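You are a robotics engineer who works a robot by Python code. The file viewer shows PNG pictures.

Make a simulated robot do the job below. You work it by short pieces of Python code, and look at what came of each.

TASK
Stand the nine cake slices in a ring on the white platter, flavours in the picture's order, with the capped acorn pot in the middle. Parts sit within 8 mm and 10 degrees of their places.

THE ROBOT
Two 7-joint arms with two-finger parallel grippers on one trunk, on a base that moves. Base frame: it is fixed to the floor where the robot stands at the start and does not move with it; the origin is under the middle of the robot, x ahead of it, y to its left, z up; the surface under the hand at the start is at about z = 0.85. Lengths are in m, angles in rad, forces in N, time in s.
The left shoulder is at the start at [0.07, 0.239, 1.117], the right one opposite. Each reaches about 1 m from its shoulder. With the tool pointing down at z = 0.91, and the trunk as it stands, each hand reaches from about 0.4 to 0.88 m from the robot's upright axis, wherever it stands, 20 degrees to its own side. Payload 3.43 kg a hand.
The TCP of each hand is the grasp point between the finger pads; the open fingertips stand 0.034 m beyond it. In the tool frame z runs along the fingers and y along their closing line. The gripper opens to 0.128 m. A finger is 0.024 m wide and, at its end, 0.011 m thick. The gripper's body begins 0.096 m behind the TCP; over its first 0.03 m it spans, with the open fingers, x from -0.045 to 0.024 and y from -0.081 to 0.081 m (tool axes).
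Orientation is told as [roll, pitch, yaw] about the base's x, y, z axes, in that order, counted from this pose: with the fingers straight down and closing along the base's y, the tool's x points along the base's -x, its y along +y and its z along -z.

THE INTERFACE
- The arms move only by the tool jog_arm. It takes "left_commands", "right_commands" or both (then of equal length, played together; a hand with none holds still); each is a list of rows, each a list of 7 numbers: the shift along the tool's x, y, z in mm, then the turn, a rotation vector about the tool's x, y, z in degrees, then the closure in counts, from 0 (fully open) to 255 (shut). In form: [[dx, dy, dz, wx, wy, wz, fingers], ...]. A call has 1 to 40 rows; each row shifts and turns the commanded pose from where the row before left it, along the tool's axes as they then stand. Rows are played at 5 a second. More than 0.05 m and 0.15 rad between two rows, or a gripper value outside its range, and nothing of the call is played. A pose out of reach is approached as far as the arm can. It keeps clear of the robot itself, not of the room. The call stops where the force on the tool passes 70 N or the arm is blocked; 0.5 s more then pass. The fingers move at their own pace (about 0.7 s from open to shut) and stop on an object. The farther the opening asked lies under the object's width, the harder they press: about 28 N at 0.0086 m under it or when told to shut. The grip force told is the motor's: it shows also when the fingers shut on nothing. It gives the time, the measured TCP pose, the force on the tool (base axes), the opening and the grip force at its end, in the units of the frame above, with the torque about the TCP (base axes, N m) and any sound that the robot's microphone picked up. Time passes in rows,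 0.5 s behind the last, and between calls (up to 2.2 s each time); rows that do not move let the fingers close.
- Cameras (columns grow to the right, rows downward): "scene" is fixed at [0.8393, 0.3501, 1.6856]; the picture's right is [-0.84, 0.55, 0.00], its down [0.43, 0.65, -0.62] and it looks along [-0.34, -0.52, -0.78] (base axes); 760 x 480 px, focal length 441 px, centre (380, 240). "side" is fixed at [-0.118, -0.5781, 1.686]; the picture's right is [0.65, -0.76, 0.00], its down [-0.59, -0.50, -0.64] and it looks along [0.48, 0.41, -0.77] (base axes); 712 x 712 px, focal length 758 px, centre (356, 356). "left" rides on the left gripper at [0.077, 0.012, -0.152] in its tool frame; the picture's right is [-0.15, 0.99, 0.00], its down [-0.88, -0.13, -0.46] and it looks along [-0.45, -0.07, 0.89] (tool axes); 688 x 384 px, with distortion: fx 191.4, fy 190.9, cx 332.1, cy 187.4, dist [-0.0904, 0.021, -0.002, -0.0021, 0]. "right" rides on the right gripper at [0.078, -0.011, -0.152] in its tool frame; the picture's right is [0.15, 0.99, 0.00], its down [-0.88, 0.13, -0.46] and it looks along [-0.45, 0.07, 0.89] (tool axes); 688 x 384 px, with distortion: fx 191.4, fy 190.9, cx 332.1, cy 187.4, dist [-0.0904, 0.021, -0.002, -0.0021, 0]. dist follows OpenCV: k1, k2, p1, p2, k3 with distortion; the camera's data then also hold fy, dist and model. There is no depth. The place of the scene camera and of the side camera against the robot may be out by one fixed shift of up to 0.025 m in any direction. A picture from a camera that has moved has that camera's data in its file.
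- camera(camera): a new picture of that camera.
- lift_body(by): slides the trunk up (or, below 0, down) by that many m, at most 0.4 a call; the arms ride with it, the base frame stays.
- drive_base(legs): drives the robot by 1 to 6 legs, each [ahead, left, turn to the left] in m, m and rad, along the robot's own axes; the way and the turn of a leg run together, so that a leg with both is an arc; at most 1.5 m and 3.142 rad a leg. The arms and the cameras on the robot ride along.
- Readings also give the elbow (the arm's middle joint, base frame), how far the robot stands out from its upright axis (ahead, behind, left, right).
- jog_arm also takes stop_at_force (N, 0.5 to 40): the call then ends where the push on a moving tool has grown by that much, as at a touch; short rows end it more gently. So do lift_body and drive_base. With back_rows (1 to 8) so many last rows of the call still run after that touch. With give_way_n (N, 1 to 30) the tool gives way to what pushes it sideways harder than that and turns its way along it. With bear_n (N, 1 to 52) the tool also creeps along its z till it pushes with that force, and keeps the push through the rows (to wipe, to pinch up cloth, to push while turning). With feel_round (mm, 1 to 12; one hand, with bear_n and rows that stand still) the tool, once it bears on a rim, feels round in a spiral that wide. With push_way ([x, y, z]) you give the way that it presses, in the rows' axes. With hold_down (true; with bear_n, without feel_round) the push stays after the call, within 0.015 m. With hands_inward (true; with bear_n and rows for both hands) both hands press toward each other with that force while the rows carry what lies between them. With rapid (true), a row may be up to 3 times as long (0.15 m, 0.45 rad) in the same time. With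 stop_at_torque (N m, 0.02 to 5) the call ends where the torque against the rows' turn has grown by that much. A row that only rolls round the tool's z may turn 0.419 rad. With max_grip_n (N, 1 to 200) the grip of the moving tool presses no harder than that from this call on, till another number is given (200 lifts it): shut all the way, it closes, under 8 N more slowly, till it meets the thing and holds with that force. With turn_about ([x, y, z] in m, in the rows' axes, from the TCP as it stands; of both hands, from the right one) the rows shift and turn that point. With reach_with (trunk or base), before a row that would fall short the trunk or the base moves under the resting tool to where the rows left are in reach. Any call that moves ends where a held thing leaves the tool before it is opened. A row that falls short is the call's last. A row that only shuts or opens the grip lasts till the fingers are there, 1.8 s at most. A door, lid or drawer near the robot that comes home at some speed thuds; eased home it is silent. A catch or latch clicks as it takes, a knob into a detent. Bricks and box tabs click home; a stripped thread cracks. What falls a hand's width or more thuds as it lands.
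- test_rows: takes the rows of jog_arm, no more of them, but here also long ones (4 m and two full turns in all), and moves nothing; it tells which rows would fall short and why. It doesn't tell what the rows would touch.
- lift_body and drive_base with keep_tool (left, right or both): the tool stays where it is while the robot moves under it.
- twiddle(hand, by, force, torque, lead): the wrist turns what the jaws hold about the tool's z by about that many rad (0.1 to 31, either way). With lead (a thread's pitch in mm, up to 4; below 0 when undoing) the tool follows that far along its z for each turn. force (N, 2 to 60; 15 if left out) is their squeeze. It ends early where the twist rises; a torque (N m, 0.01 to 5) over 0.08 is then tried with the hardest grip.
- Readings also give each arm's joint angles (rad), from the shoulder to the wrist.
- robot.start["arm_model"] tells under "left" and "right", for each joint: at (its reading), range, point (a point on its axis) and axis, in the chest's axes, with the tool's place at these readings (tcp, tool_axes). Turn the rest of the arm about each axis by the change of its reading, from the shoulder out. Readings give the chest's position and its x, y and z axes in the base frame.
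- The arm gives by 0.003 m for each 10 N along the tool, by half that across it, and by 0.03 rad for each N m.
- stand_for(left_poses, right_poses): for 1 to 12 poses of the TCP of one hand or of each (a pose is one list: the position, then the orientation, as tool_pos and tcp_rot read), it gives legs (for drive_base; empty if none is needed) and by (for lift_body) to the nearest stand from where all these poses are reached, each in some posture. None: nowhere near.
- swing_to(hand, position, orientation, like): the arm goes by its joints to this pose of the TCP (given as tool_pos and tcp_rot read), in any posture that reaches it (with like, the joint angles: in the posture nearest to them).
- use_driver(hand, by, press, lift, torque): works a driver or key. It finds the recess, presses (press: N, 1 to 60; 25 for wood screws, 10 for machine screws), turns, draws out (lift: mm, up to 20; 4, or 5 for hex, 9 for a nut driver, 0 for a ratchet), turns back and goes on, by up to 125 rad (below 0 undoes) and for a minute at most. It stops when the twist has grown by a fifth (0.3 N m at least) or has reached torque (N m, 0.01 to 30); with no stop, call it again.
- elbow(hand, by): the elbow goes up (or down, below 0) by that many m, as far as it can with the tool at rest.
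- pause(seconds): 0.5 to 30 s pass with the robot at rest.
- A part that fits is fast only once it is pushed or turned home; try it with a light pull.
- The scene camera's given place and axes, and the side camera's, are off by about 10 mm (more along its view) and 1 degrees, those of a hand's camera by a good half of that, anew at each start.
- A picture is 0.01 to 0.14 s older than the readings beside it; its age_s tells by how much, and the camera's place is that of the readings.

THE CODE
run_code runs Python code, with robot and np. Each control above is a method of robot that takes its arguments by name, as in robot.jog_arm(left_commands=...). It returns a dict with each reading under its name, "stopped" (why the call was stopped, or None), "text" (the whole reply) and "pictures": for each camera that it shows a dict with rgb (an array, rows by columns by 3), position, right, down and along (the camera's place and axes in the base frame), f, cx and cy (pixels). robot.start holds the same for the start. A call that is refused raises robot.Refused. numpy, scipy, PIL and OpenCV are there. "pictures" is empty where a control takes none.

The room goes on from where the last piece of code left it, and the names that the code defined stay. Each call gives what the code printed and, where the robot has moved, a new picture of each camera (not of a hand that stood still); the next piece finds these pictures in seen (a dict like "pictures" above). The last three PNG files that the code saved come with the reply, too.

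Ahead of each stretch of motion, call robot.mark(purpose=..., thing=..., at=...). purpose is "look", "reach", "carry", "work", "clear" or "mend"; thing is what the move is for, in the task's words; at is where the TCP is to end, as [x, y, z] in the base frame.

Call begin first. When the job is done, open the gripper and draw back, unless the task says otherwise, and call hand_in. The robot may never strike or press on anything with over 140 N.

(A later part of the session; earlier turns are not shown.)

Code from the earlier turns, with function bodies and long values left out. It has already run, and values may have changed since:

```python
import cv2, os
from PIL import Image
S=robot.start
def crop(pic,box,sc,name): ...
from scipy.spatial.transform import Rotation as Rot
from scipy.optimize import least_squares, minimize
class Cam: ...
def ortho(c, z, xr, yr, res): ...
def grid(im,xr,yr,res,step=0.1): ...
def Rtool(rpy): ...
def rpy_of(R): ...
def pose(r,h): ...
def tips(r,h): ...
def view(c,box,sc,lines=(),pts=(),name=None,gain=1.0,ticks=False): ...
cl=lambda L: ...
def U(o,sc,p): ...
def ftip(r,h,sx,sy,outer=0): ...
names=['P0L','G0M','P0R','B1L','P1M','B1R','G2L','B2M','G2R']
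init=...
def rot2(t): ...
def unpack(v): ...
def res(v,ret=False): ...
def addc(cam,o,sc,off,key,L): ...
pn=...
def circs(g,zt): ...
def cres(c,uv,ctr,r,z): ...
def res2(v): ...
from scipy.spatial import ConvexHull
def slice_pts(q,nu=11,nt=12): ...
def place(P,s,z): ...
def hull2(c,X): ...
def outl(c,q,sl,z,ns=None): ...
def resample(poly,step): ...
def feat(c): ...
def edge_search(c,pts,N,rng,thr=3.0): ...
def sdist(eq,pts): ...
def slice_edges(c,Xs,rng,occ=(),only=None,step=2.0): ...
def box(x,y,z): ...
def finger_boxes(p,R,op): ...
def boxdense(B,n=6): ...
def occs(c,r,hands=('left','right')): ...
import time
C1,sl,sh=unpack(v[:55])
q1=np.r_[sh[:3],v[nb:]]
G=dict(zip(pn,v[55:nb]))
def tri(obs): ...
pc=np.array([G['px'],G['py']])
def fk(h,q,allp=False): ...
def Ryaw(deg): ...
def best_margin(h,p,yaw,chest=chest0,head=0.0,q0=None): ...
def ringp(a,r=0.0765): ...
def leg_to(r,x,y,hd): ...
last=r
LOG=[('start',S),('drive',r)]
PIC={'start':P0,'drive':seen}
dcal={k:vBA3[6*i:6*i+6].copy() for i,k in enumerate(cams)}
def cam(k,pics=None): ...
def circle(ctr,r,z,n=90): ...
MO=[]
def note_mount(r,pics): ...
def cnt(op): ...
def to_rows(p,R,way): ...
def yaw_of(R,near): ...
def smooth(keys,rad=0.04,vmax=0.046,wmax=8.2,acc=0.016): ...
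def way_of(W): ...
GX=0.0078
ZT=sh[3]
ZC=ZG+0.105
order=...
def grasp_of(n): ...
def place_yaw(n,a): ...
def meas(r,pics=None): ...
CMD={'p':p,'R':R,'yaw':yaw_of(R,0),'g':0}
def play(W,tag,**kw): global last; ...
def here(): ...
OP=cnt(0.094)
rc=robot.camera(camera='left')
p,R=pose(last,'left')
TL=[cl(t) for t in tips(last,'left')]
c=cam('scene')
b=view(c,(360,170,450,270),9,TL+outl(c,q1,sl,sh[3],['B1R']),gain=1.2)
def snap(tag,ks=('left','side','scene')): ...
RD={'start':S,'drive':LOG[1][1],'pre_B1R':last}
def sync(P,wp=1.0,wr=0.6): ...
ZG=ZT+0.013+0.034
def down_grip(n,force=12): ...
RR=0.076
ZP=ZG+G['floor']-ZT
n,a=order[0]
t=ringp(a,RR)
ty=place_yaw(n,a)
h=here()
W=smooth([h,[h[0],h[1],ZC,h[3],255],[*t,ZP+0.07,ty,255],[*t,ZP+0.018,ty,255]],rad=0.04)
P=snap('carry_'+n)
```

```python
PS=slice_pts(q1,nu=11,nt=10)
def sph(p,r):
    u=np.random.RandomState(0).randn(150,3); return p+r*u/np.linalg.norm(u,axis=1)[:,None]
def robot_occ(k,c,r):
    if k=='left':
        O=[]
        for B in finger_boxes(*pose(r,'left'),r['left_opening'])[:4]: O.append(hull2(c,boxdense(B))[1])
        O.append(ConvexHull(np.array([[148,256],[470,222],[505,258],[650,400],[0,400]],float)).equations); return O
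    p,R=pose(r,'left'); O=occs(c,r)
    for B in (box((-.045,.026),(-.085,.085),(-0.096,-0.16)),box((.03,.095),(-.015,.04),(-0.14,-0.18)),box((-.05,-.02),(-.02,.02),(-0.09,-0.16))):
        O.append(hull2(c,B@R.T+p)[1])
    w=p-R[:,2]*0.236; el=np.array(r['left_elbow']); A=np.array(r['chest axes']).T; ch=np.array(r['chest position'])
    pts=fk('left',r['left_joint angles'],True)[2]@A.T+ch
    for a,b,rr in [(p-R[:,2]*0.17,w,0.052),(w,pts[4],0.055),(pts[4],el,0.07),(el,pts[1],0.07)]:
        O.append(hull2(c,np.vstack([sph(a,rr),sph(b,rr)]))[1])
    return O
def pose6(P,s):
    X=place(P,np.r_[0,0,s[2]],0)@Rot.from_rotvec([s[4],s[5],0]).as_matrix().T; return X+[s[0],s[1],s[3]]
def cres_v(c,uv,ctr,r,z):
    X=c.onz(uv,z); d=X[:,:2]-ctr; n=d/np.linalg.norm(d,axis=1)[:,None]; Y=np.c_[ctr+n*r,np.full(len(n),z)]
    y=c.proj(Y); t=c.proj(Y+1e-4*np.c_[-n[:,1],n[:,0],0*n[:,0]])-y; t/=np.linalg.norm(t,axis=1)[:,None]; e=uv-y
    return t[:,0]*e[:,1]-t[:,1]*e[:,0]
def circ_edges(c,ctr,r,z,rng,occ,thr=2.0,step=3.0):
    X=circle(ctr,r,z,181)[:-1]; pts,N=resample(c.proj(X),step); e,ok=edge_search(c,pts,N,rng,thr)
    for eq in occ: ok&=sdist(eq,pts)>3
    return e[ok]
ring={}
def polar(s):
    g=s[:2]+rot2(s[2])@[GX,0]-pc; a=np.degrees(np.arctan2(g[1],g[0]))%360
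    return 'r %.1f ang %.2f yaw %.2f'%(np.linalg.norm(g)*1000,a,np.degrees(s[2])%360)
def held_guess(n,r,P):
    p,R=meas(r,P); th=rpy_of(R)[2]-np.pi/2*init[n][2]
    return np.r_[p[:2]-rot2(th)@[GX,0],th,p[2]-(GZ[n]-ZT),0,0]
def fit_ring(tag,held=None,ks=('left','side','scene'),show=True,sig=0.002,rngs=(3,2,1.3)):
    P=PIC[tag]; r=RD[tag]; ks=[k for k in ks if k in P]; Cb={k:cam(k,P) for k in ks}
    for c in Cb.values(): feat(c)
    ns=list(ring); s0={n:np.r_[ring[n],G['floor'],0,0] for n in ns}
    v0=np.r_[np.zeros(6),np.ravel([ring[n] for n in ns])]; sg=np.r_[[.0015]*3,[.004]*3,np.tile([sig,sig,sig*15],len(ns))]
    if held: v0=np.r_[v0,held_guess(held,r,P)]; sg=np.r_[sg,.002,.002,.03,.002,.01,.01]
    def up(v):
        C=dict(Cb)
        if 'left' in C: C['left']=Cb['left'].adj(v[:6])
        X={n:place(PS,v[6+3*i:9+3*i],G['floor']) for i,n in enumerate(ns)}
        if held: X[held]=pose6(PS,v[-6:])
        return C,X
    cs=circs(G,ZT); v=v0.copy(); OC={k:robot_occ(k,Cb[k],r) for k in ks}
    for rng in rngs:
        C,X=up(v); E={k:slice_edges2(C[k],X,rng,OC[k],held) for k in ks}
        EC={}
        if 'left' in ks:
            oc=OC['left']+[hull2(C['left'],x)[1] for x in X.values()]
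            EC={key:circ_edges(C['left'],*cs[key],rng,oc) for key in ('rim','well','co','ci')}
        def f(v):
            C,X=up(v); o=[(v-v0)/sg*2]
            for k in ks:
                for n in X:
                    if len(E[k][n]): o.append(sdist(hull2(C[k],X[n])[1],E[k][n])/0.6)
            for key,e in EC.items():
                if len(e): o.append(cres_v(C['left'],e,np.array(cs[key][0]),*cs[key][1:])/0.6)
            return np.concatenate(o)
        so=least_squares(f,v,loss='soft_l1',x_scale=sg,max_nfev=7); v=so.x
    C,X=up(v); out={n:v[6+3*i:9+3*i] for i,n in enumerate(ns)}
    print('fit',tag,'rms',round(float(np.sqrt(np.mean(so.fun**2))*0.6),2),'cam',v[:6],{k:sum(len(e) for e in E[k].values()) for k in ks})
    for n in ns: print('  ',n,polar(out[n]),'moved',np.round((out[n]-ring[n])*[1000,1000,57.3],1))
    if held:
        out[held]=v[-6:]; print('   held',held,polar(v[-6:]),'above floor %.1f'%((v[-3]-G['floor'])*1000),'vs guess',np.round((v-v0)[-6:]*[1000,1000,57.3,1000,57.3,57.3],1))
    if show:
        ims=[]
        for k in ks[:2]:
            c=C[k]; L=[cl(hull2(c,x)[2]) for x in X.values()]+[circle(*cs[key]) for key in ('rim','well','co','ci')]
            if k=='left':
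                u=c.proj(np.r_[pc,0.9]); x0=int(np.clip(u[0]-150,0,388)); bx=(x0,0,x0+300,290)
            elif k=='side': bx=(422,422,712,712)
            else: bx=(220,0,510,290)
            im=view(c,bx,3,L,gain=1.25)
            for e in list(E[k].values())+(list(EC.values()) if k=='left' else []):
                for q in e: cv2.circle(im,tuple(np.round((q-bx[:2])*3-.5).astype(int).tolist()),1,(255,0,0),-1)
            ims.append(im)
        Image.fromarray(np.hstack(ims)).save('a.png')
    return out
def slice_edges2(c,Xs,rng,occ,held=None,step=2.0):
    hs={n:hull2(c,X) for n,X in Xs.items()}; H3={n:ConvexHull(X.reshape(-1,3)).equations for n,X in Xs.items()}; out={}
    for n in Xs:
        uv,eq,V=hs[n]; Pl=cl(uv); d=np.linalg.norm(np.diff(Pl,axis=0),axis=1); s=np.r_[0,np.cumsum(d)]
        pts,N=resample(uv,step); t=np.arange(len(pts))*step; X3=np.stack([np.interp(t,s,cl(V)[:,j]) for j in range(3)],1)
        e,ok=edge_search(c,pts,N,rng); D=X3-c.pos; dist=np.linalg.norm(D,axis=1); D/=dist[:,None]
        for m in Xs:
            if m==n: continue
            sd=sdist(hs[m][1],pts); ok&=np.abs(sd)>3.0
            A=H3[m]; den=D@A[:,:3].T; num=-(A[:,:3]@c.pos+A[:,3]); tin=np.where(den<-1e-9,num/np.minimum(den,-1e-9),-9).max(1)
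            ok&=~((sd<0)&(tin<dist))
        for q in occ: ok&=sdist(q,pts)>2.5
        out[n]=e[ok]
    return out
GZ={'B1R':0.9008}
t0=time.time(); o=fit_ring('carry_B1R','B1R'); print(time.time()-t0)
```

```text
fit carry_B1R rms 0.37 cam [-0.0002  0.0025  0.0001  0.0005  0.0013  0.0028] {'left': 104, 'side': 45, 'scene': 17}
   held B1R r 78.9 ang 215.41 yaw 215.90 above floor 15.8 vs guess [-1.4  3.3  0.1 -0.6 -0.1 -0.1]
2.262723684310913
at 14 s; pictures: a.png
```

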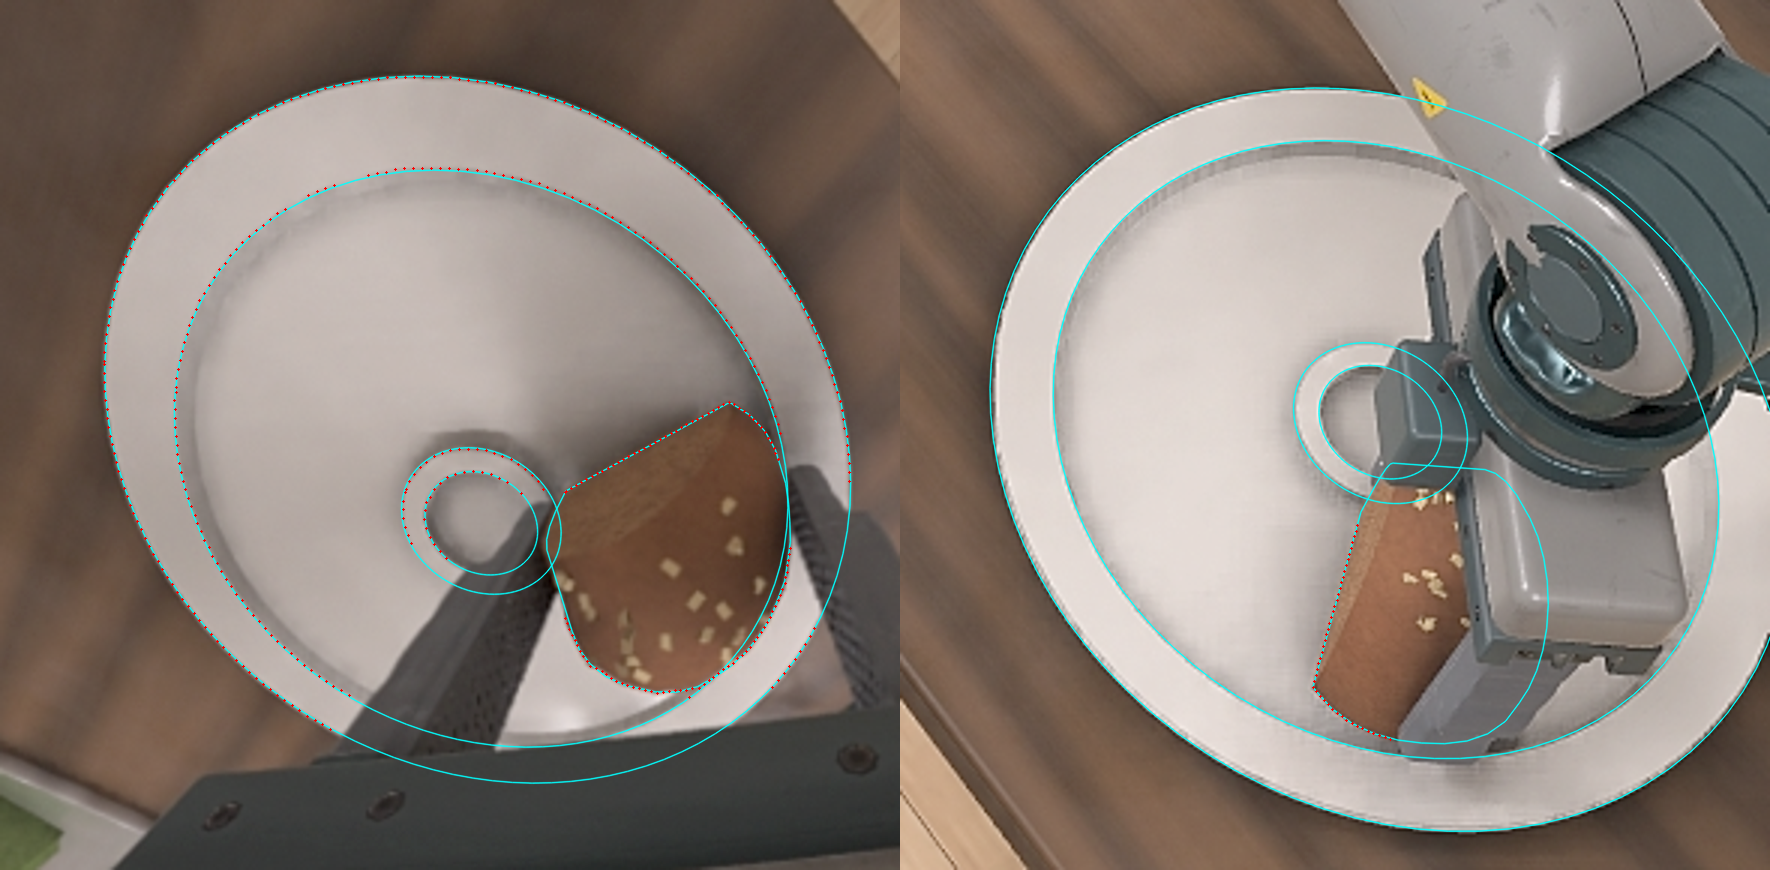

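```python
def set_down(n,a,s,extra=0.0005,rr=None,dyaw=0.0):
    cur=s[:2]+rot2(s[2])@[GX,0]; d=ringp(a,rr or RR)-cur; dy=(a+dyaw-np.degrees(s[2])+180)%360-180; dz=s[3]-G['floor']+extra
    h=np.array(here()); print('correct mm',np.round(d*1000,1),'deg',round(dy,2),'down',round(dz*1000,1))
    e=h+[d[0],d[1],-dz,dy,0]; m=e+[0,0,min(0.011,dz*0.7),0,0]
    W=smooth([h,m,e],rad=0.003,vmax=0.005,acc=0.0015,wmax=2); W=np.vstack([W,W[-1],W[-1]])
    return play(W,'down_'+n,stop_at_force=5)
r=set_down('B1R',215.6,o['B1R']); P=snap('down_B1R'); o=fit_ring('down_B1R','B1R')
```

```text
correct mm [2.5 1.5] deg -0.3 down 16.3
down_B1R 6 rows; stopped: None | pos [ 0.2516 -0.5801  0.9072] err mm [-1.9 -2.4 -1.1] rot err deg [-0.05 -0.03  0.07] | F [0.2, 0.2, 1.3] open 0.0791 grip 10.0 | elbow [0.3209, -0.258, 1.2354] q [1.873, 0.051, -1.871, 1.667, -1.288, 1.269, 0.942] chest [-0.2081, -0.3028, 1.1176]
{'left_mean force': [-0.29, -0.06, 0.71], 'right_mean force': [-0.38, -0.33, -0.1], "left joints allow a turn about the tool's z of": [3.84, -2.618]}
fit down_B1R rms 0.38 cam [-0.0008  0.0014 -0.0008 -0.0022  0.0001  0.0039] {'left': 105, 'side': 43, 'scene': 16}
   held B1R r 73.4 ang 214.11 yaw 215.50 above floor 1.2 vs guess [ 0.1  3.6  0.2 -0.4 -0.3  0.1]
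at 15 s; pictures: scene, left, side, a.png
```

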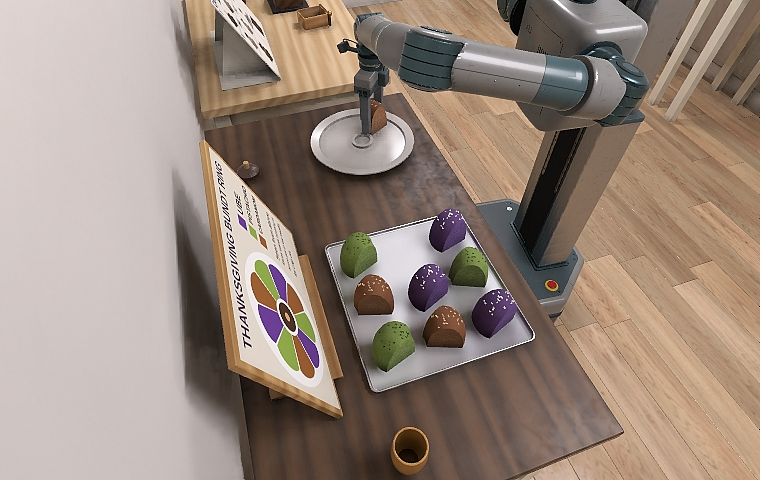

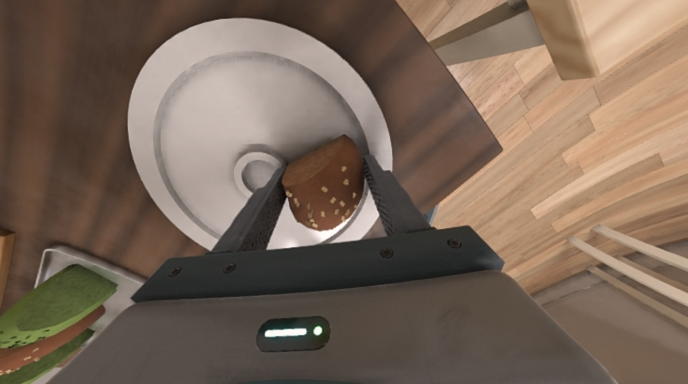

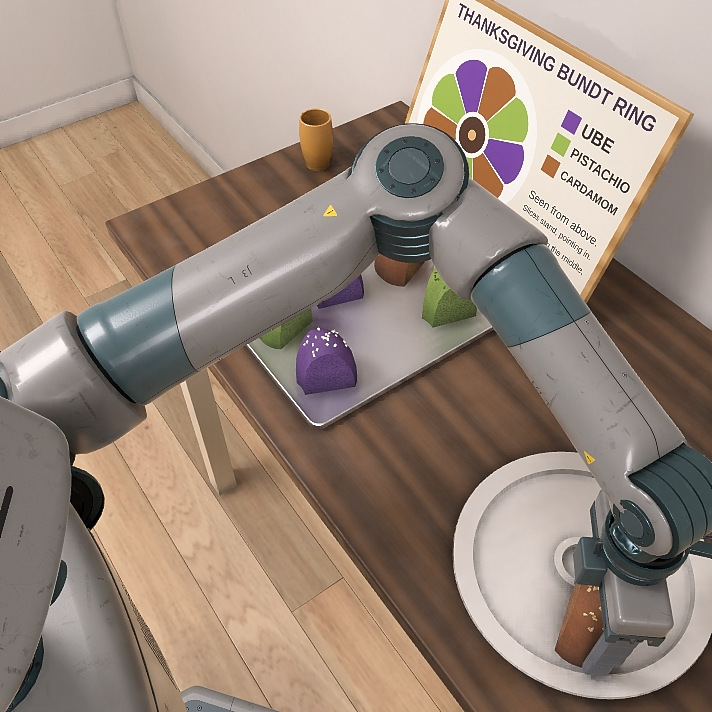

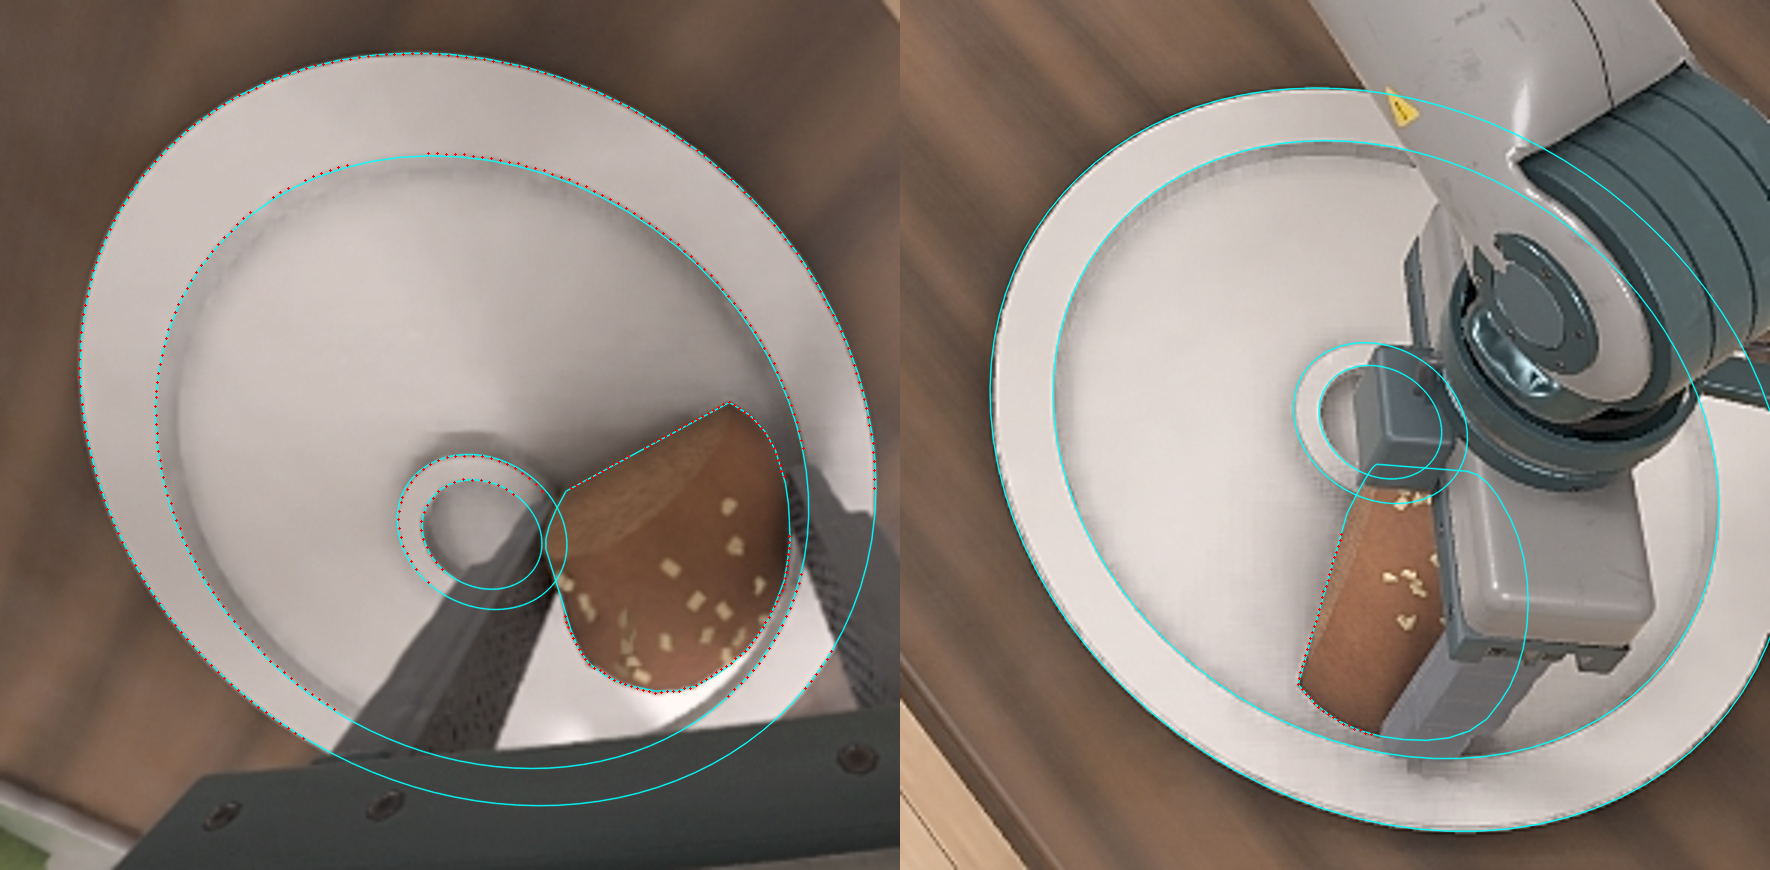

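```python
def nudge(n,a,s,dz=0.0,rr=None):
    cur=s[:2]+rot2(s[2])@[GX,0]; d=ringp(a,rr or RR)-cur; dy=(a-np.degrees(s[2])+180)%360-180
    h=np.array(here()); print('nudge mm',np.round(d*1000,1),'deg',round(dy,2)); e=h+[d[0],d[1],dz,dy,0]
    return play(np.array([(h+e)/2,e,e,e]),'nudge_'+n,stop_at_force=6)
r=nudge('B1R',215.6,o['B1R']); P=snap('nudge_B1R'); o=fit_ring('nudge_B1R','B1R',show=False)
```

```text
nudge mm [-1.  -3.1] deg 0.1
nudge_B1R 4 rows; stopped: None | pos [ 0.2517 -0.5808  0.9074] err mm [-0.8 -0.1 -0.9] rot err deg [ 0.   0.  -0.1] | F [-0.1, 2.3, 2.7] open 0.0791 grip 10.3 | elbow [0.3216, -0.2591, 1.2364] q [1.871, 0.045, -1.871, 1.66, -1.286, 1.271, 0.937] chest [-0.2083, -0.3026, 1.1175]
{'left_mean force': [0.48, 1.49, 2.71], 'right_mean force': [0.0, -0.01, 0.24], "left joints allow a turn about the tool's z of": [3.84, -2.618]}
fit nudge_B1R rms 0.39 cam [-0.0009  0.0019 -0.0014  0.0003  0.      0.0033] {'left': 94, 'side': 43, 'scene': 16}
   held B1R r 74.5 ang 215.08 yaw 215.26 above floor 1.1 vs guess [ 0.   3.2 -0.  -0.3 -0.3  0.1]
at 16 s; pictures: scene, side
```

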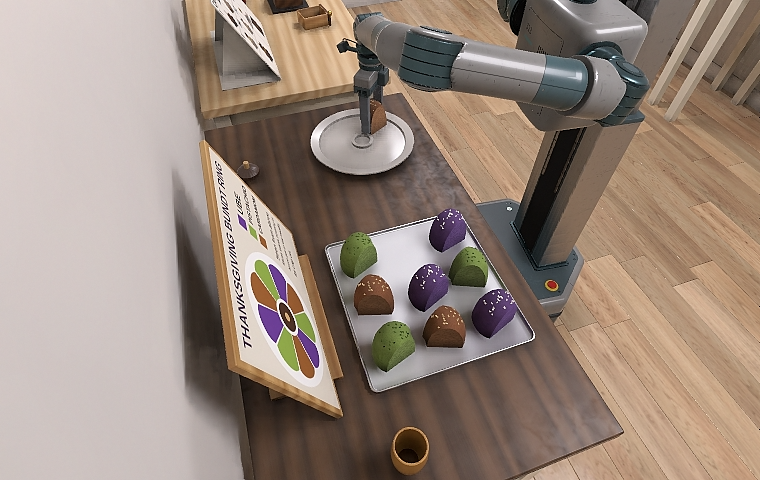

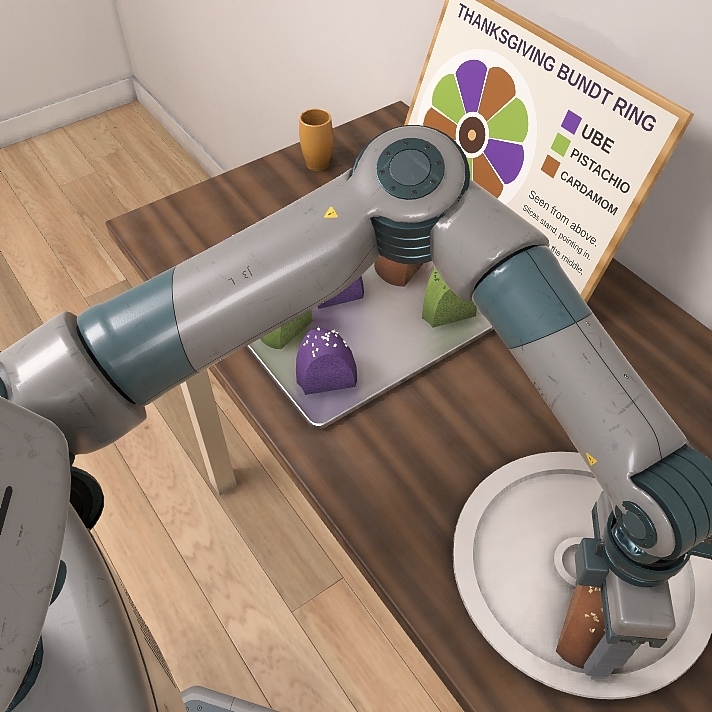

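```python
FL={'P':'ube','G':'pistachio','B':'cardamom'}
def release(n,s,op=0.090):
    h=np.array(here()); g=cnt(op); top=h.copy(); top[2]=0.992; top[4]=g; h[4]=g
    robot.mark(purpose='clear',thing=FL[n[0]]+' cake slice',at=[float(x) for x in top[:3]])
    W=np.vstack([h,smooth([h,top],vmax=0.035,acc=0.012)])
    r=play(W,'rel_'+n); ring[n]=np.array(s[:3]); snap('rel_'+n); o=fit_ring('rel_'+n); ring.update(o); return r
CMD['p']=CMD['p']+[-0.0008,-0.001,-0.001]
r=release('B1R',o['B1R'])
```

```text
rel_B1R 6 rows; stopped: None | pos [ 0.252  -0.5819  0.9907] err mm [ 0.3 -0.2 -1.3] rot err deg [ 0.09  0.07 -0.1 ] | F [-0.3, 0.5, -0.6] open 0.0902 grip 0.2 | elbow [0.3105, -0.2492, 1.2757] q [1.97, 0.059, -1.777, 1.616, -1.175, 1.386, 0.89] chest [-0.2081, -0.3029, 1.1175]
{"left joints allow a turn about the tool's z of": [3.84, -2.618]}
fit rel_B1R rms 0.26 cam [-0.0005  0.0004  0.0006 -0.0019  0.0005 -0.0003] {'left': 94, 'side': 86, 'scene': 41}
   B1R r 74.4 ang 215.24 yaw 215.20 moved [ 0.2 -0.1 -0.1]
at 19 s; pictures: scene, left, side, a.png
```

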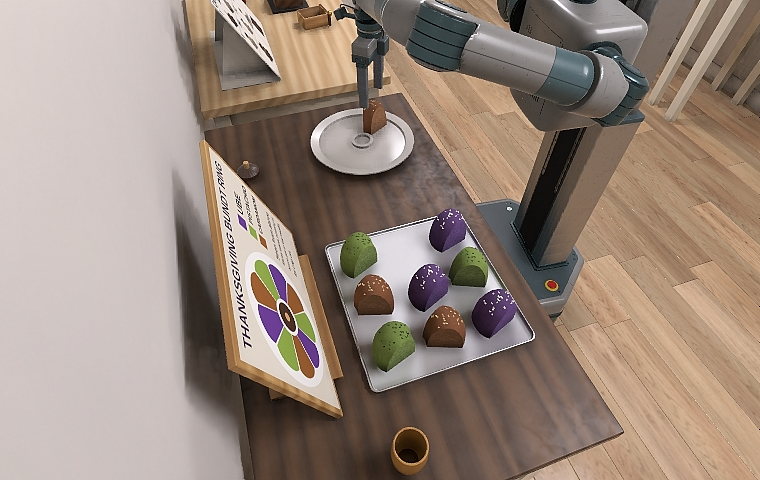

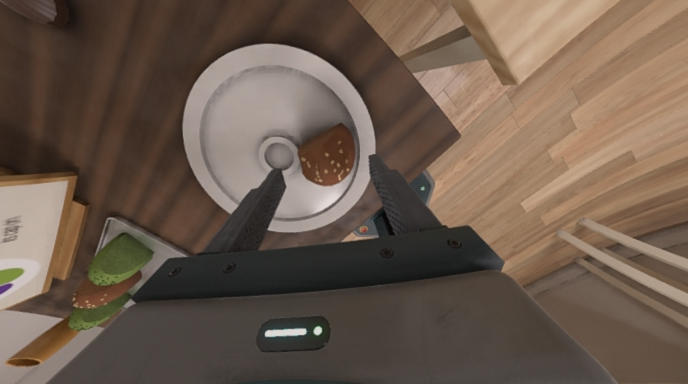

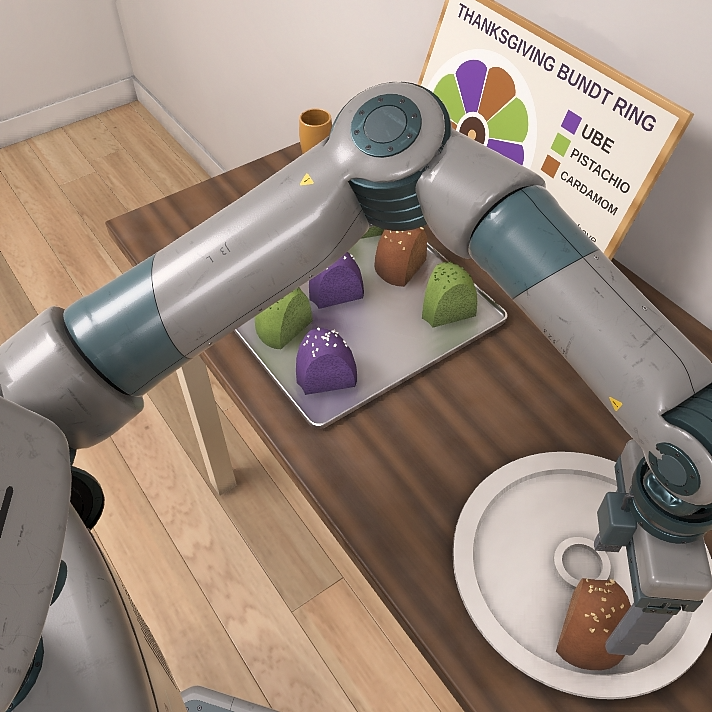

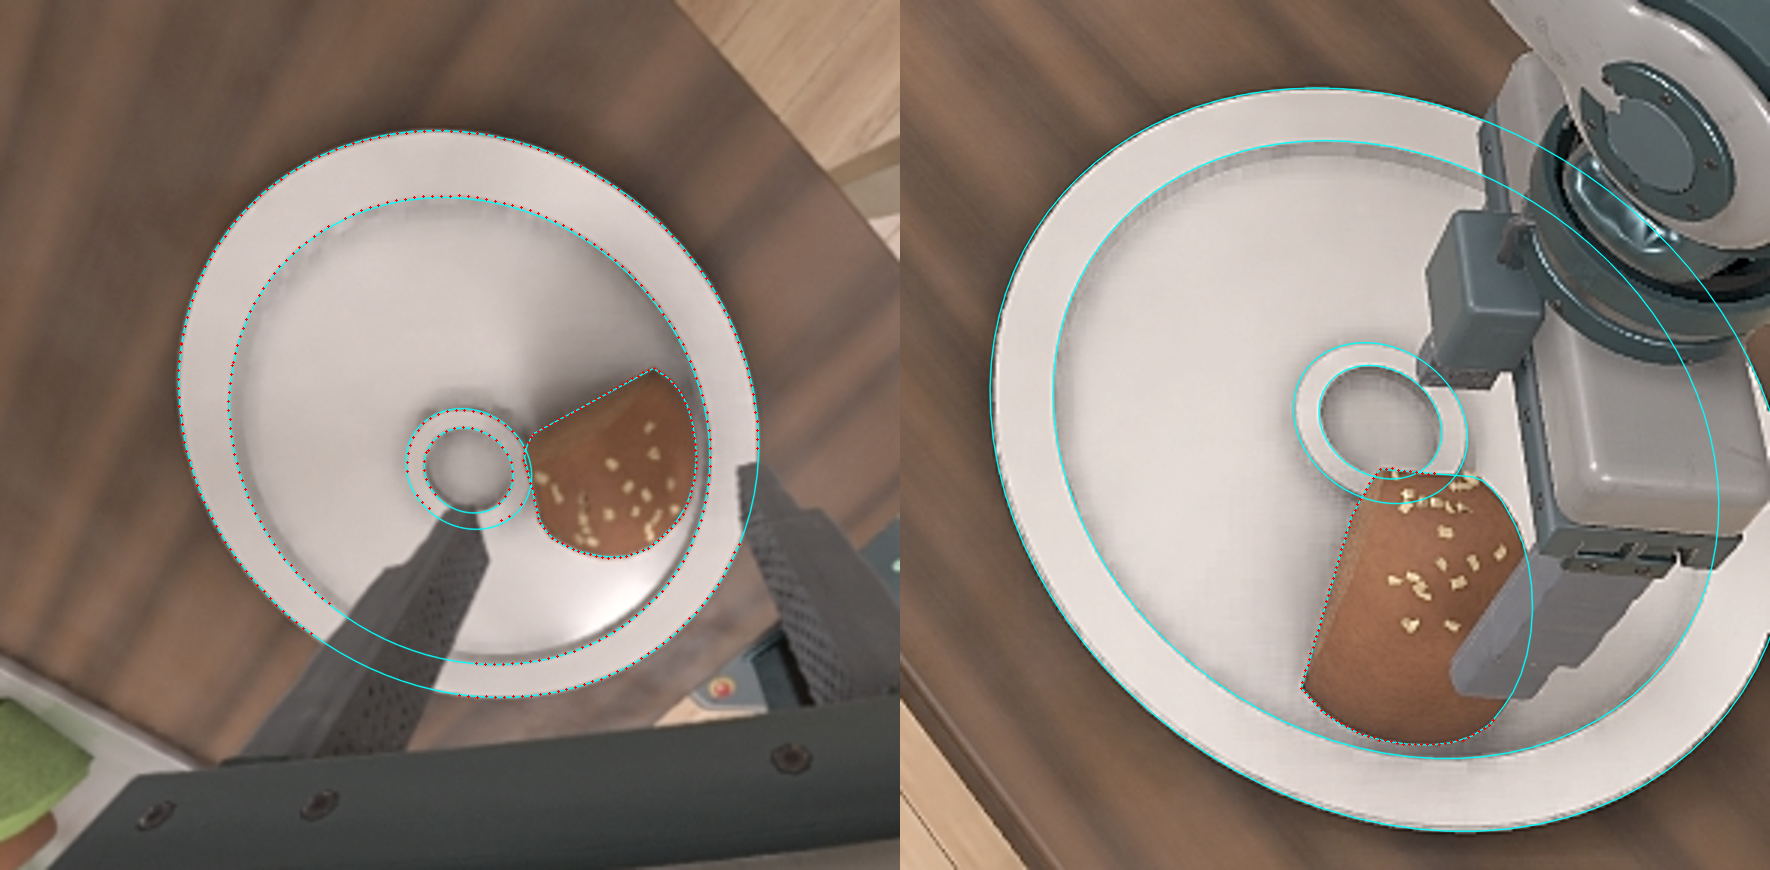

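```python
def slice_obs(c,Xs,rng,occ,only=None,step=3.0):
    hs={n:hull2(c,X) for n,X in Xs.items()}; H3={n:ConvexHull(X.reshape(-1,3)).equations for n,X in Xs.items()}; out={}
    for n in (Xs if only is None else only):
        uv,eq,V=hs[n]; Pl=cl(uv); d=np.linalg.norm(np.diff(Pl,axis=0),axis=1); s=np.r_[0,np.cumsum(d)]
        pts,N=resample(uv,step); t=np.arange(len(pts))*step; X3=np.stack([np.interp(t,s,cl(V)[:,j]) for j in range(3)],1)
        e,ok=edge_search(c,pts,N,rng); D=X3-c.pos; dist=np.linalg.norm(D,axis=1); D/=dist[:,None]
        for m in Xs:
            if m==n: continue
            sd=sdist(hs[m][1],pts); ok&=np.abs(sd)>3.0
            A=H3[m]; den=D@A[:,:3].T; num=-(A[:,:3]@c.pos+A[:,3]); tin=np.where(den<-1e-9,num/np.minimum(den,-1e-9),-9).max(1)
            ok&=~((sd<0)&(tin<dist))
        for q in occ: ok&=sdist(q,pts)>2.5
        e=e+(c.proj(X3)-pts)
        if ok.sum()>3: out[n]=(X3[ok],e[ok],N[ok])
    return out
mp0=np.mean([m[0] for m in MO],0); mR0=Rot.from_matrix([m[1] for m in MO]).mean().as_matrix()
frames=['start','drive','pre_B1R','grip_B1R','carry_B1R','down_B1R','nudge_B1R','rel_B1R']
TP={f:meas(RD[f],PIC[f]) for f in frames}
import copy
def lcam(base,p,R,d):
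    c=copy.copy(base); c.pos=p+R@mp0; c.R=R@mR0; return c.adj(d)
tipobs=[('start','left',(220,135),6,[(1,-1,0,(266,210)),(-1,-1,0,(301,332)),(1,1,0,(1007,103)),(-1,1,0,(1008,238))]),
 ('pre_B1R','left',(210,95),6,[(1,-1,0,(414,437)),(-1,-1,0,(446,560)),(1,1,0,(964,361)),(-1,1,0,(971,492))]),
 ('start','side',(310,0),5,[(1,1,0,(124,516)),(-1,1,0,(189,476)),(1,-1,1,(567,725)),(-1,-1,1,(628,686)),(1,-1,0,(537,711))]),
 ('start','scene',(300,0),5,[(-1,-1,0,(366,903)),(1,-1,0,(424,880)),(-1,1,1,(617,1167)),(1,1,1,(673,1140))]),
 ('drive','side',(440,380),4,[(1,1,0,(517,211)),(-1,1,0,(604,168)),(1,1,1,(487,178)),(1,-1,0,(957,722)),(1,-1,1,(1001,765))]),
 ('pre_B1R','side',(320,230),6,[(-1,1,1,(168,437)),(1,1,1,(226,504)),(1,1,0,(266,484)),(-1,-1,0,(568,250)),(1,-1,0,(632,311)),(1,-1,1,(668,292))]),
 ('pre_B1R','scene',(360,170),9,[(-1,-1,1,(192,562)),(-1,-1,0,(233,550)),(-1,1,0,(627,460)),(-1,1,1,(667,448))])]
pk=pn[:11]
blocks=[('scene',dcal['scene'],[.03]*3+[.02]*3),('side',dcal['side'],[.02]*6),('left',dcal['left'],[.005]*3+[.01]*3),('zt',[ZT],[.01]),('G',[G[k] for k in pk],[.003]*11),('tip',[0.034,0.010],[.001,.001]),('ringB',ring['B1R'],[.003,.003,.03]),('hand',[0,0,0,0.046,0,0],[.003,.0003,.02,.003,.01,.01])]
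blocks+=[(n,sl[n],[.005,.005,.05]) for n in names]+[('f'+f,np.zeros(6),[.0004]*3+[.0015]*3) for f in frames]
w0=np.concatenate([b[1] for b in blocks]); sg=np.concatenate([b[2] for b in blocks]); ix={}; i=0
for b in blocks: ix[b[0]]=slice(i,i+len(b[1])); i+=len(b[1])
BC={(f,k):Cam(PIC[f][k]) for f in frames for k in ('left','side','scene')}
for c in BC.values(): feat(c)
def tp(w,f): d=w[ix['f'+f]]; return TP[f][0]+d[:3],Rot.from_rotvec(d[3:]).as_matrix()@TP[f][1]
def gc(w,f,k): return lcam(BC[f,k],*tp(w,f),w[ix[k]]) if k=='left' else BC[f,k].adj(w[ix[k]])
def Rz(t): return Rot.from_euler('z',t).as_matrix()
def op_(w,f,n):
    if n=='B1R' and f in frames[3:7]:
        p,R=tp(w,f); h=w[ix['hand']]; Ro=R@np.array([[0,1,0],[1,0,0],[0,0,-1.]])@Rot.from_rotvec([h[4],h[5],h[2]]).as_matrix()
        return p+R@np.array([h[0],h[1],h[3]])-Ro@[GX,0,0],Ro
    if n=='B1R' and f=='rel_B1R': s=w[ix['ringB']]; return np.r_[s[:2],w[ix['G']][7]],Rz(s[2])
    s=w[ix[n]]; return np.r_[s[:2],w[ix['zt']]],Rz(s[2])
use={('start','left'):names,('start','side'):[n for n in names if n!='P0R'],('drive','scene'):names,('drive','left'):['P0R','B1R','G2R','B2M','P1M'],('pre_B1R','left'):['P0R','B1R','G2R','P1M'],('pre_B1R','side'):['P0R','B1R','G0M','G2R'],('grip_B1R','left'):['P0R','B1R','G2R'],('grip_B1R','side'):['B1R'],('grip_B1R','scene'):['B1R']}
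for f in frames[4:]:
    for k in ('left','side','scene'): use[f,k]=['B1R']
usec=[('start','left'),('drive','left'),('drive','scene'),('pre_B1R','side')]+[(f,'left') for f in frames[4:]]
w=w0.copy(); t0=time.time(); PSf=slice_pts(q1,21,20)
for rng in (3,1.5,1.2):
    OB=[];OCc=[]; cs=circs({**G,**dict(zip(pk,w[ix['G']]))},ZT)
    for (f,k),L in use.items():
        c=gc(w,f,k); Xs={}
        for n in (names if f in frames[:4] and not (k=='left' and f in frames[1:4]) else L):
            t,Ro=op_(w,f,n); Xs[n]=PSf@Ro.T+t
        oc=robot_occ(k,c,RD[f])
        for n,(X3,e,N) in slice_obs(c,Xs,rng,oc,L).items():
            t,Ro=op_(w,f,n); OB.append((f,k,n,(X3-t)@Ro,e,N))
        if (f,k) in usec:
            for key in ('rim','well','co','ci'):
                e=circ_edges(c,*cs[key],min(rng,2),oc+[hull2(c,Xs['B1R'])[1]],step=4)
                if len(e) and not (key=='rim' and k!='left'): OCc.append((f,k,key,e))
    def F(w):
        o=[(w-w0)/sg*2]; CC={fk_:gc(w,*fk_) for fk_ in BC}; cs=circs({**G,**dict(zip(pk,w[ix['G']]))},ZT); rb=lambda x:x/(1+x*x/2)**0.25
        for f,k,n,X,e,N in OB:
            t,Ro=op_(w,f,n); o.append(rb(np.sum((CC[f,k].proj(X@Ro.T+t)-e)*N,1)/0.6))
        for f,k,key,e in OCc: o.append(rb(cres_v(CC[f,k],e,np.array(cs[key][0]),*cs[key][1:])/0.6))
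        o.append([(op_(w,'grip_B1R','B1R')[0][2]-w[ix['zt']][0])/1e-4]+[(op_(w,f,'B1R')[0][2]-w[ix['G']][7])/1e-4 for f in frames[5:7]])
        for f,k,og,sc,L in tipobs:
            p,R=tp(w,f); tz,th=w[ix['tip']]
            for sx,sy,ou,uv in L: o.append((CC[f,k].proj(p+R@[.012*sx,sy*(RD[f]['left_opening']/2+th*ou),tz])-U(og,sc,uv))/0.35)
        return np.concatenate(o)
    so=least_squares(F,w,x_scale=sg,max_nfev=5); w=so.x; print(so.cost,len(so.fun),time.time()-t0)
for b in blocks: print(b[0],w[ix[b[0]]],'d',np.round((w-w0)[ix[b[0]]]*1000,1))
print(np.round(so.fun[-64:]*.35,1))
```

```text
595.7734074499388 4370 7.40143895149231
394.994920450727 4572 14.728286266326904
339.1653929027599 4564 22.318009614944458
scene [ 0.0055 -0.0054  0.0483  0.0067  0.      0.0005] d [ 0.6  0.8 -2.3  0.5 -0.6  0. ]
side [ 0.0023  0.016   0.0042  0.0028 -0.0103  0.0031] d [-0.9  0.3 -2.6 -1.   0.7 -0.9]
left [ 0.0058  0.0006  0.0016 -0.0013  0.0003  0.0025] d [ 1.1 -0.2 -0.2  0.4 -0.5 -2.2]
zt [0.8533] d [-1.5]
G [ 0.3123 -0.5366  0.1446  0.8693  0.1219  0.8652  0.1191  0.8595  0.0309  0.0222  0.8667] d [-0.5 -1.7 -0.4 -0.2  0.8 -2.2  0.  -0.2 -0.8 -0.2 -1. ]
tip [0.0334 0.0107] d [-0.6  0.7]
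ringB [ 0.2574 -0.5749  3.7573] d [-1.  -1.6  1.3]
hand [-0.0016 -0.0001  0.0029  0.0478  0.0002  0.0032] d [-1.6 -0.1  2.9  1.8  0.2  3.2]
P0L [ 0.3796  0.0861 -0.2434] d [-0.7  0.5 -9. ]
G0M [ 0.3675 -0.0271  2.8275] d [-0.8  0.1  0.9]
P0R [ 0.3245 -0.1304 -0.3231] d [-0.7 -0.1 -0.6]
B1L [0.4991 0.0554 2.879 ] d [-0.4  0.3  2.5]
P1M [ 0.4531 -0.0338 -0.204 ] d [-0.7  0.  -2.6]
B1R [ 0.4437 -0.162   2.8562] d [-0.3 -0.2  3.9]
G2L [ 0.587   0.0334 -0.2791] d [-0.1  0.3  0.5]
B2M [ 0.5753 -0.0791  2.9435] d [ 0.1 -0.1  3. ]
G2R [ 0.5315 -0.1844 -0.1969] d [-0.2 -0.4  3.5]
fstart [-0.0003 -0.0002 -0.0006 -0.0005 -0.0004 -0.    ] d [-0.3 -0.2 -0.6 -0.5 -0.4 -0. ]
fdrive [0.0001 0.0001 0.0001 0.0012 0.0001 0.0015] d [0.1 0.1 0.1 1.2 0.1 1.5]
fpre_B1R [ 0.0002  0.0001  0.0003  0.0005  0.0002 -0.0002] d [ 0.2  0.1  0.3  0.5  0.2 -0.2]
fgrip_B1R [-0.0001 -0.0007  0.0004 -0.0002 -0.0007  0.0004] d [-0.1 -0.7  0.4 -0.2 -0.7  0.4]
fcarry_B1R [-0.0006  0.0001 -0.0002 -0.0004  0.0008  0.    ] d [-0.6  0.1 -0.2 -0.4  0.8  0. ]
fdown_B1R [ 0.0004  0.0005  0.      0.0004 -0.0006 -0.0003] d [ 0.4  0.5  0.   0.4 -0.6 -0.3]
fnudge_B1R [ 0.0004  0.0001  0.0002 -0.0002 -0.0008 -0.0007] d [ 0.4  0.1  0.2 -0.2 -0.8 -0.7]
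frel_B1R [ 0.0001  0.0002 -0.0001  0.     -0.     -0.0002] d [ 0.1  0.2 -0.1  0.  -0.  -0.2]
[-0.2  0.3  0.6 -0.1 -0.7  0.5 -0.4 -0.4  0.2  0.2  0.8 -0.1  0.2 -0.3  0.4 -0.6  1.  -0.3  0.5 -0.4  0.2 -0.   0.2 -1.4 -0.9 -0.7 -0.2  0.   0.1 -0.8 -0.8
  0.5  0.6 -0.7  0.3  0.6  1.  -0.  -0.2 -0.4 -0.5 -0.8 -1.1  0.5 -0.2  0.3  0.1  0.4  0.4  0.3 -0.7  0.1 -0.8  0.5 -0.4  0.5 -0.1  0.   0.3  0.2 -0.2  0.4
  0.1  0.6]
at 19 s; pictures: none, as the robot has not moved
```

```python
for k in ('scene','side','left'): dcal[k]=w[ix[k]].copy()
ZT=float(w[ix['zt']][0]); G.update(dict(zip(pk,w[ix['G']]))); pc=np.array([G['px'],G['py']]); ring['B1R']=w[ix['ringB']].copy()
sl={n:w[ix[n]].copy() for n in names}; wBA=w.copy()
ZG=0.901; ZP=ZG+G['floor']-ZT; ZC=ZP+0.106; RR=0.0758
order=[(n,(a-0.4)%360) for n,a in order]; ANG=dict(order)
def uvec(a): return np.array([np.cos(np.radians(a)),np.sin(np.radians(a))])
def fetch(n):
    g,gy=grasp_of(n); h=here()
    robot.mark(purpose='reach',thing=FL[n[0]]+' cake slice',at=[*map(float,g),ZG])
    W=smooth([h,[*g,1.012,gy,OP],[*g,ZG,gy,OP]],rad=0.035,acc=0.007)
    W=np.vstack([W,W[-1],np.r_[W[-1,:4],255]])
    r=play(W,'grip_'+n,max_grip_n=12); P=snap('grip_'+n); GZ[n]=meas(last,P)[0][2]
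    assert r['stopped'] is None and 0.076<r['left_opening']<0.082
def gap(Xa,Xb):
    A=Xa.reshape(-1,3);B=Xb.reshape(-1,3); ea=ConvexHull(A).equations; eb=ConvexHull(B).equations
    return max((B@ea[:,:3].T+ea[:,3]).min(0).max(),(A@eb[:,:3].T+eb[:,3]).min(0).max())
def path_gap(n,W):
    others={m:place(PS,ring[m],G['floor']) if m in ring else place(PS,sl[m],ZT) for m in names if m!=n}; best={}
    W=np.vstack([here(),W])
    for i in range(len(W)-1):
        for w_ in np.linspace(W[i],W[i+1],4)[1:]:
            th=np.radians(w_[3]-90*init[n][2]); X=place(PS,np.r_[w_[:2]-rot2(th)@[GX,0],th],w_[2]-(ZG-ZT))
            for m,Y in others.items():
                if np.linalg.norm(Y.mean((0,1))-X.mean((0,1)))<0.14: best[m]=min(best.get(m,9),gap(X,Y))
    return {m:round(float(x)*1000,1) for m,x in best.items()}
def carry(n,dr=0.008,dt=0.004,z1=None,z2=None):
    a=ANG[n]; t=ringp(a,RR); ty=place_yaw(n,a); h=here(); t2=t+dr*uvec(a)+dt*uvec(a+90)
    W=smooth([h,[h[0],h[1],z1 or ZC,h[3],255],[*t2,z2 or ZC,ty,255],[*t2,ZP+0.018,ty,255]],rad=0.025,acc=0.007)
    pg=path_gap(n,W); print('gaps',pg); assert min(pg.values())>4.5
    robot.mark(purpose='carry',thing=FL[n[0]]+' cake slice',at=[*map(float,t),float(ZP)])
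    r=play(W,'carry_'+n); snap('carry_'+n); return fit_ring('carry_'+n,n,sig=0.0005)
fetch('P0R'); o=carry('P0R',z1=ZG+0.06)
```

```text
grip_P0R 19 rows; stopped: None | pos [ 0.332  -0.132   0.9014] err mm [0.1 0.9 0.4] rot err deg [-0.    0.18  0.25] | F [-0.8, -0.3, 2.7] open 0.0789 grip 11.1 | elbow [0.245, 0.1983, 1.1569] q [1.843, 1.204, -1.833, 2.271, -1.499, 1.503, -0.473] chest [-0.2088, -0.3003, 1.1166]
{'left_mean force': [-0.19, -0.04, 0.36], 'right_mean force': [0.0, 0.05, -0.02], "left joints allow a turn about the tool's z of": [2.443, -3.491]}
gaps {'G0M': 58.2, 'B1R': 6.4}
carry_P0R 18 rows; stopped: None | pos [ 0.2949 -0.6181  0.9259] err mm [0.2 0.5 0.7] rot err deg [ 0.29 -0.02  0.02] | F [0.2, -0.2, -1.2] open 0.0789 grip 10.9 | elbow [0.3244, -0.2776, 1.1824] q [1.731, 0.009, -1.665, 1.421, -1.4, 1.506, -1.634] chest [-0.2067, -0.3025, 1.1162]
{"left joints allow a turn about the tool's z of": [1.222, -5.061]}
fit carry_P0R rms 0.23 cam [ 0.0011  0.     -0.0019 -0.0006  0.0003  0.0003] {'left': 197, 'side': 146, 'scene': 50}
   B1R r 74.9 ang 215.12 yaw 215.25 moved [-0.  -0.2 -0. ]
   held P0R r 84.0 ang 257.05 yaw 254.61 above floor 19.1 vs guess [-1.5  0.3 -0.6  1.2 -0.1  0.1]
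at 28 s; pictures: scene, left, side, a.png
```

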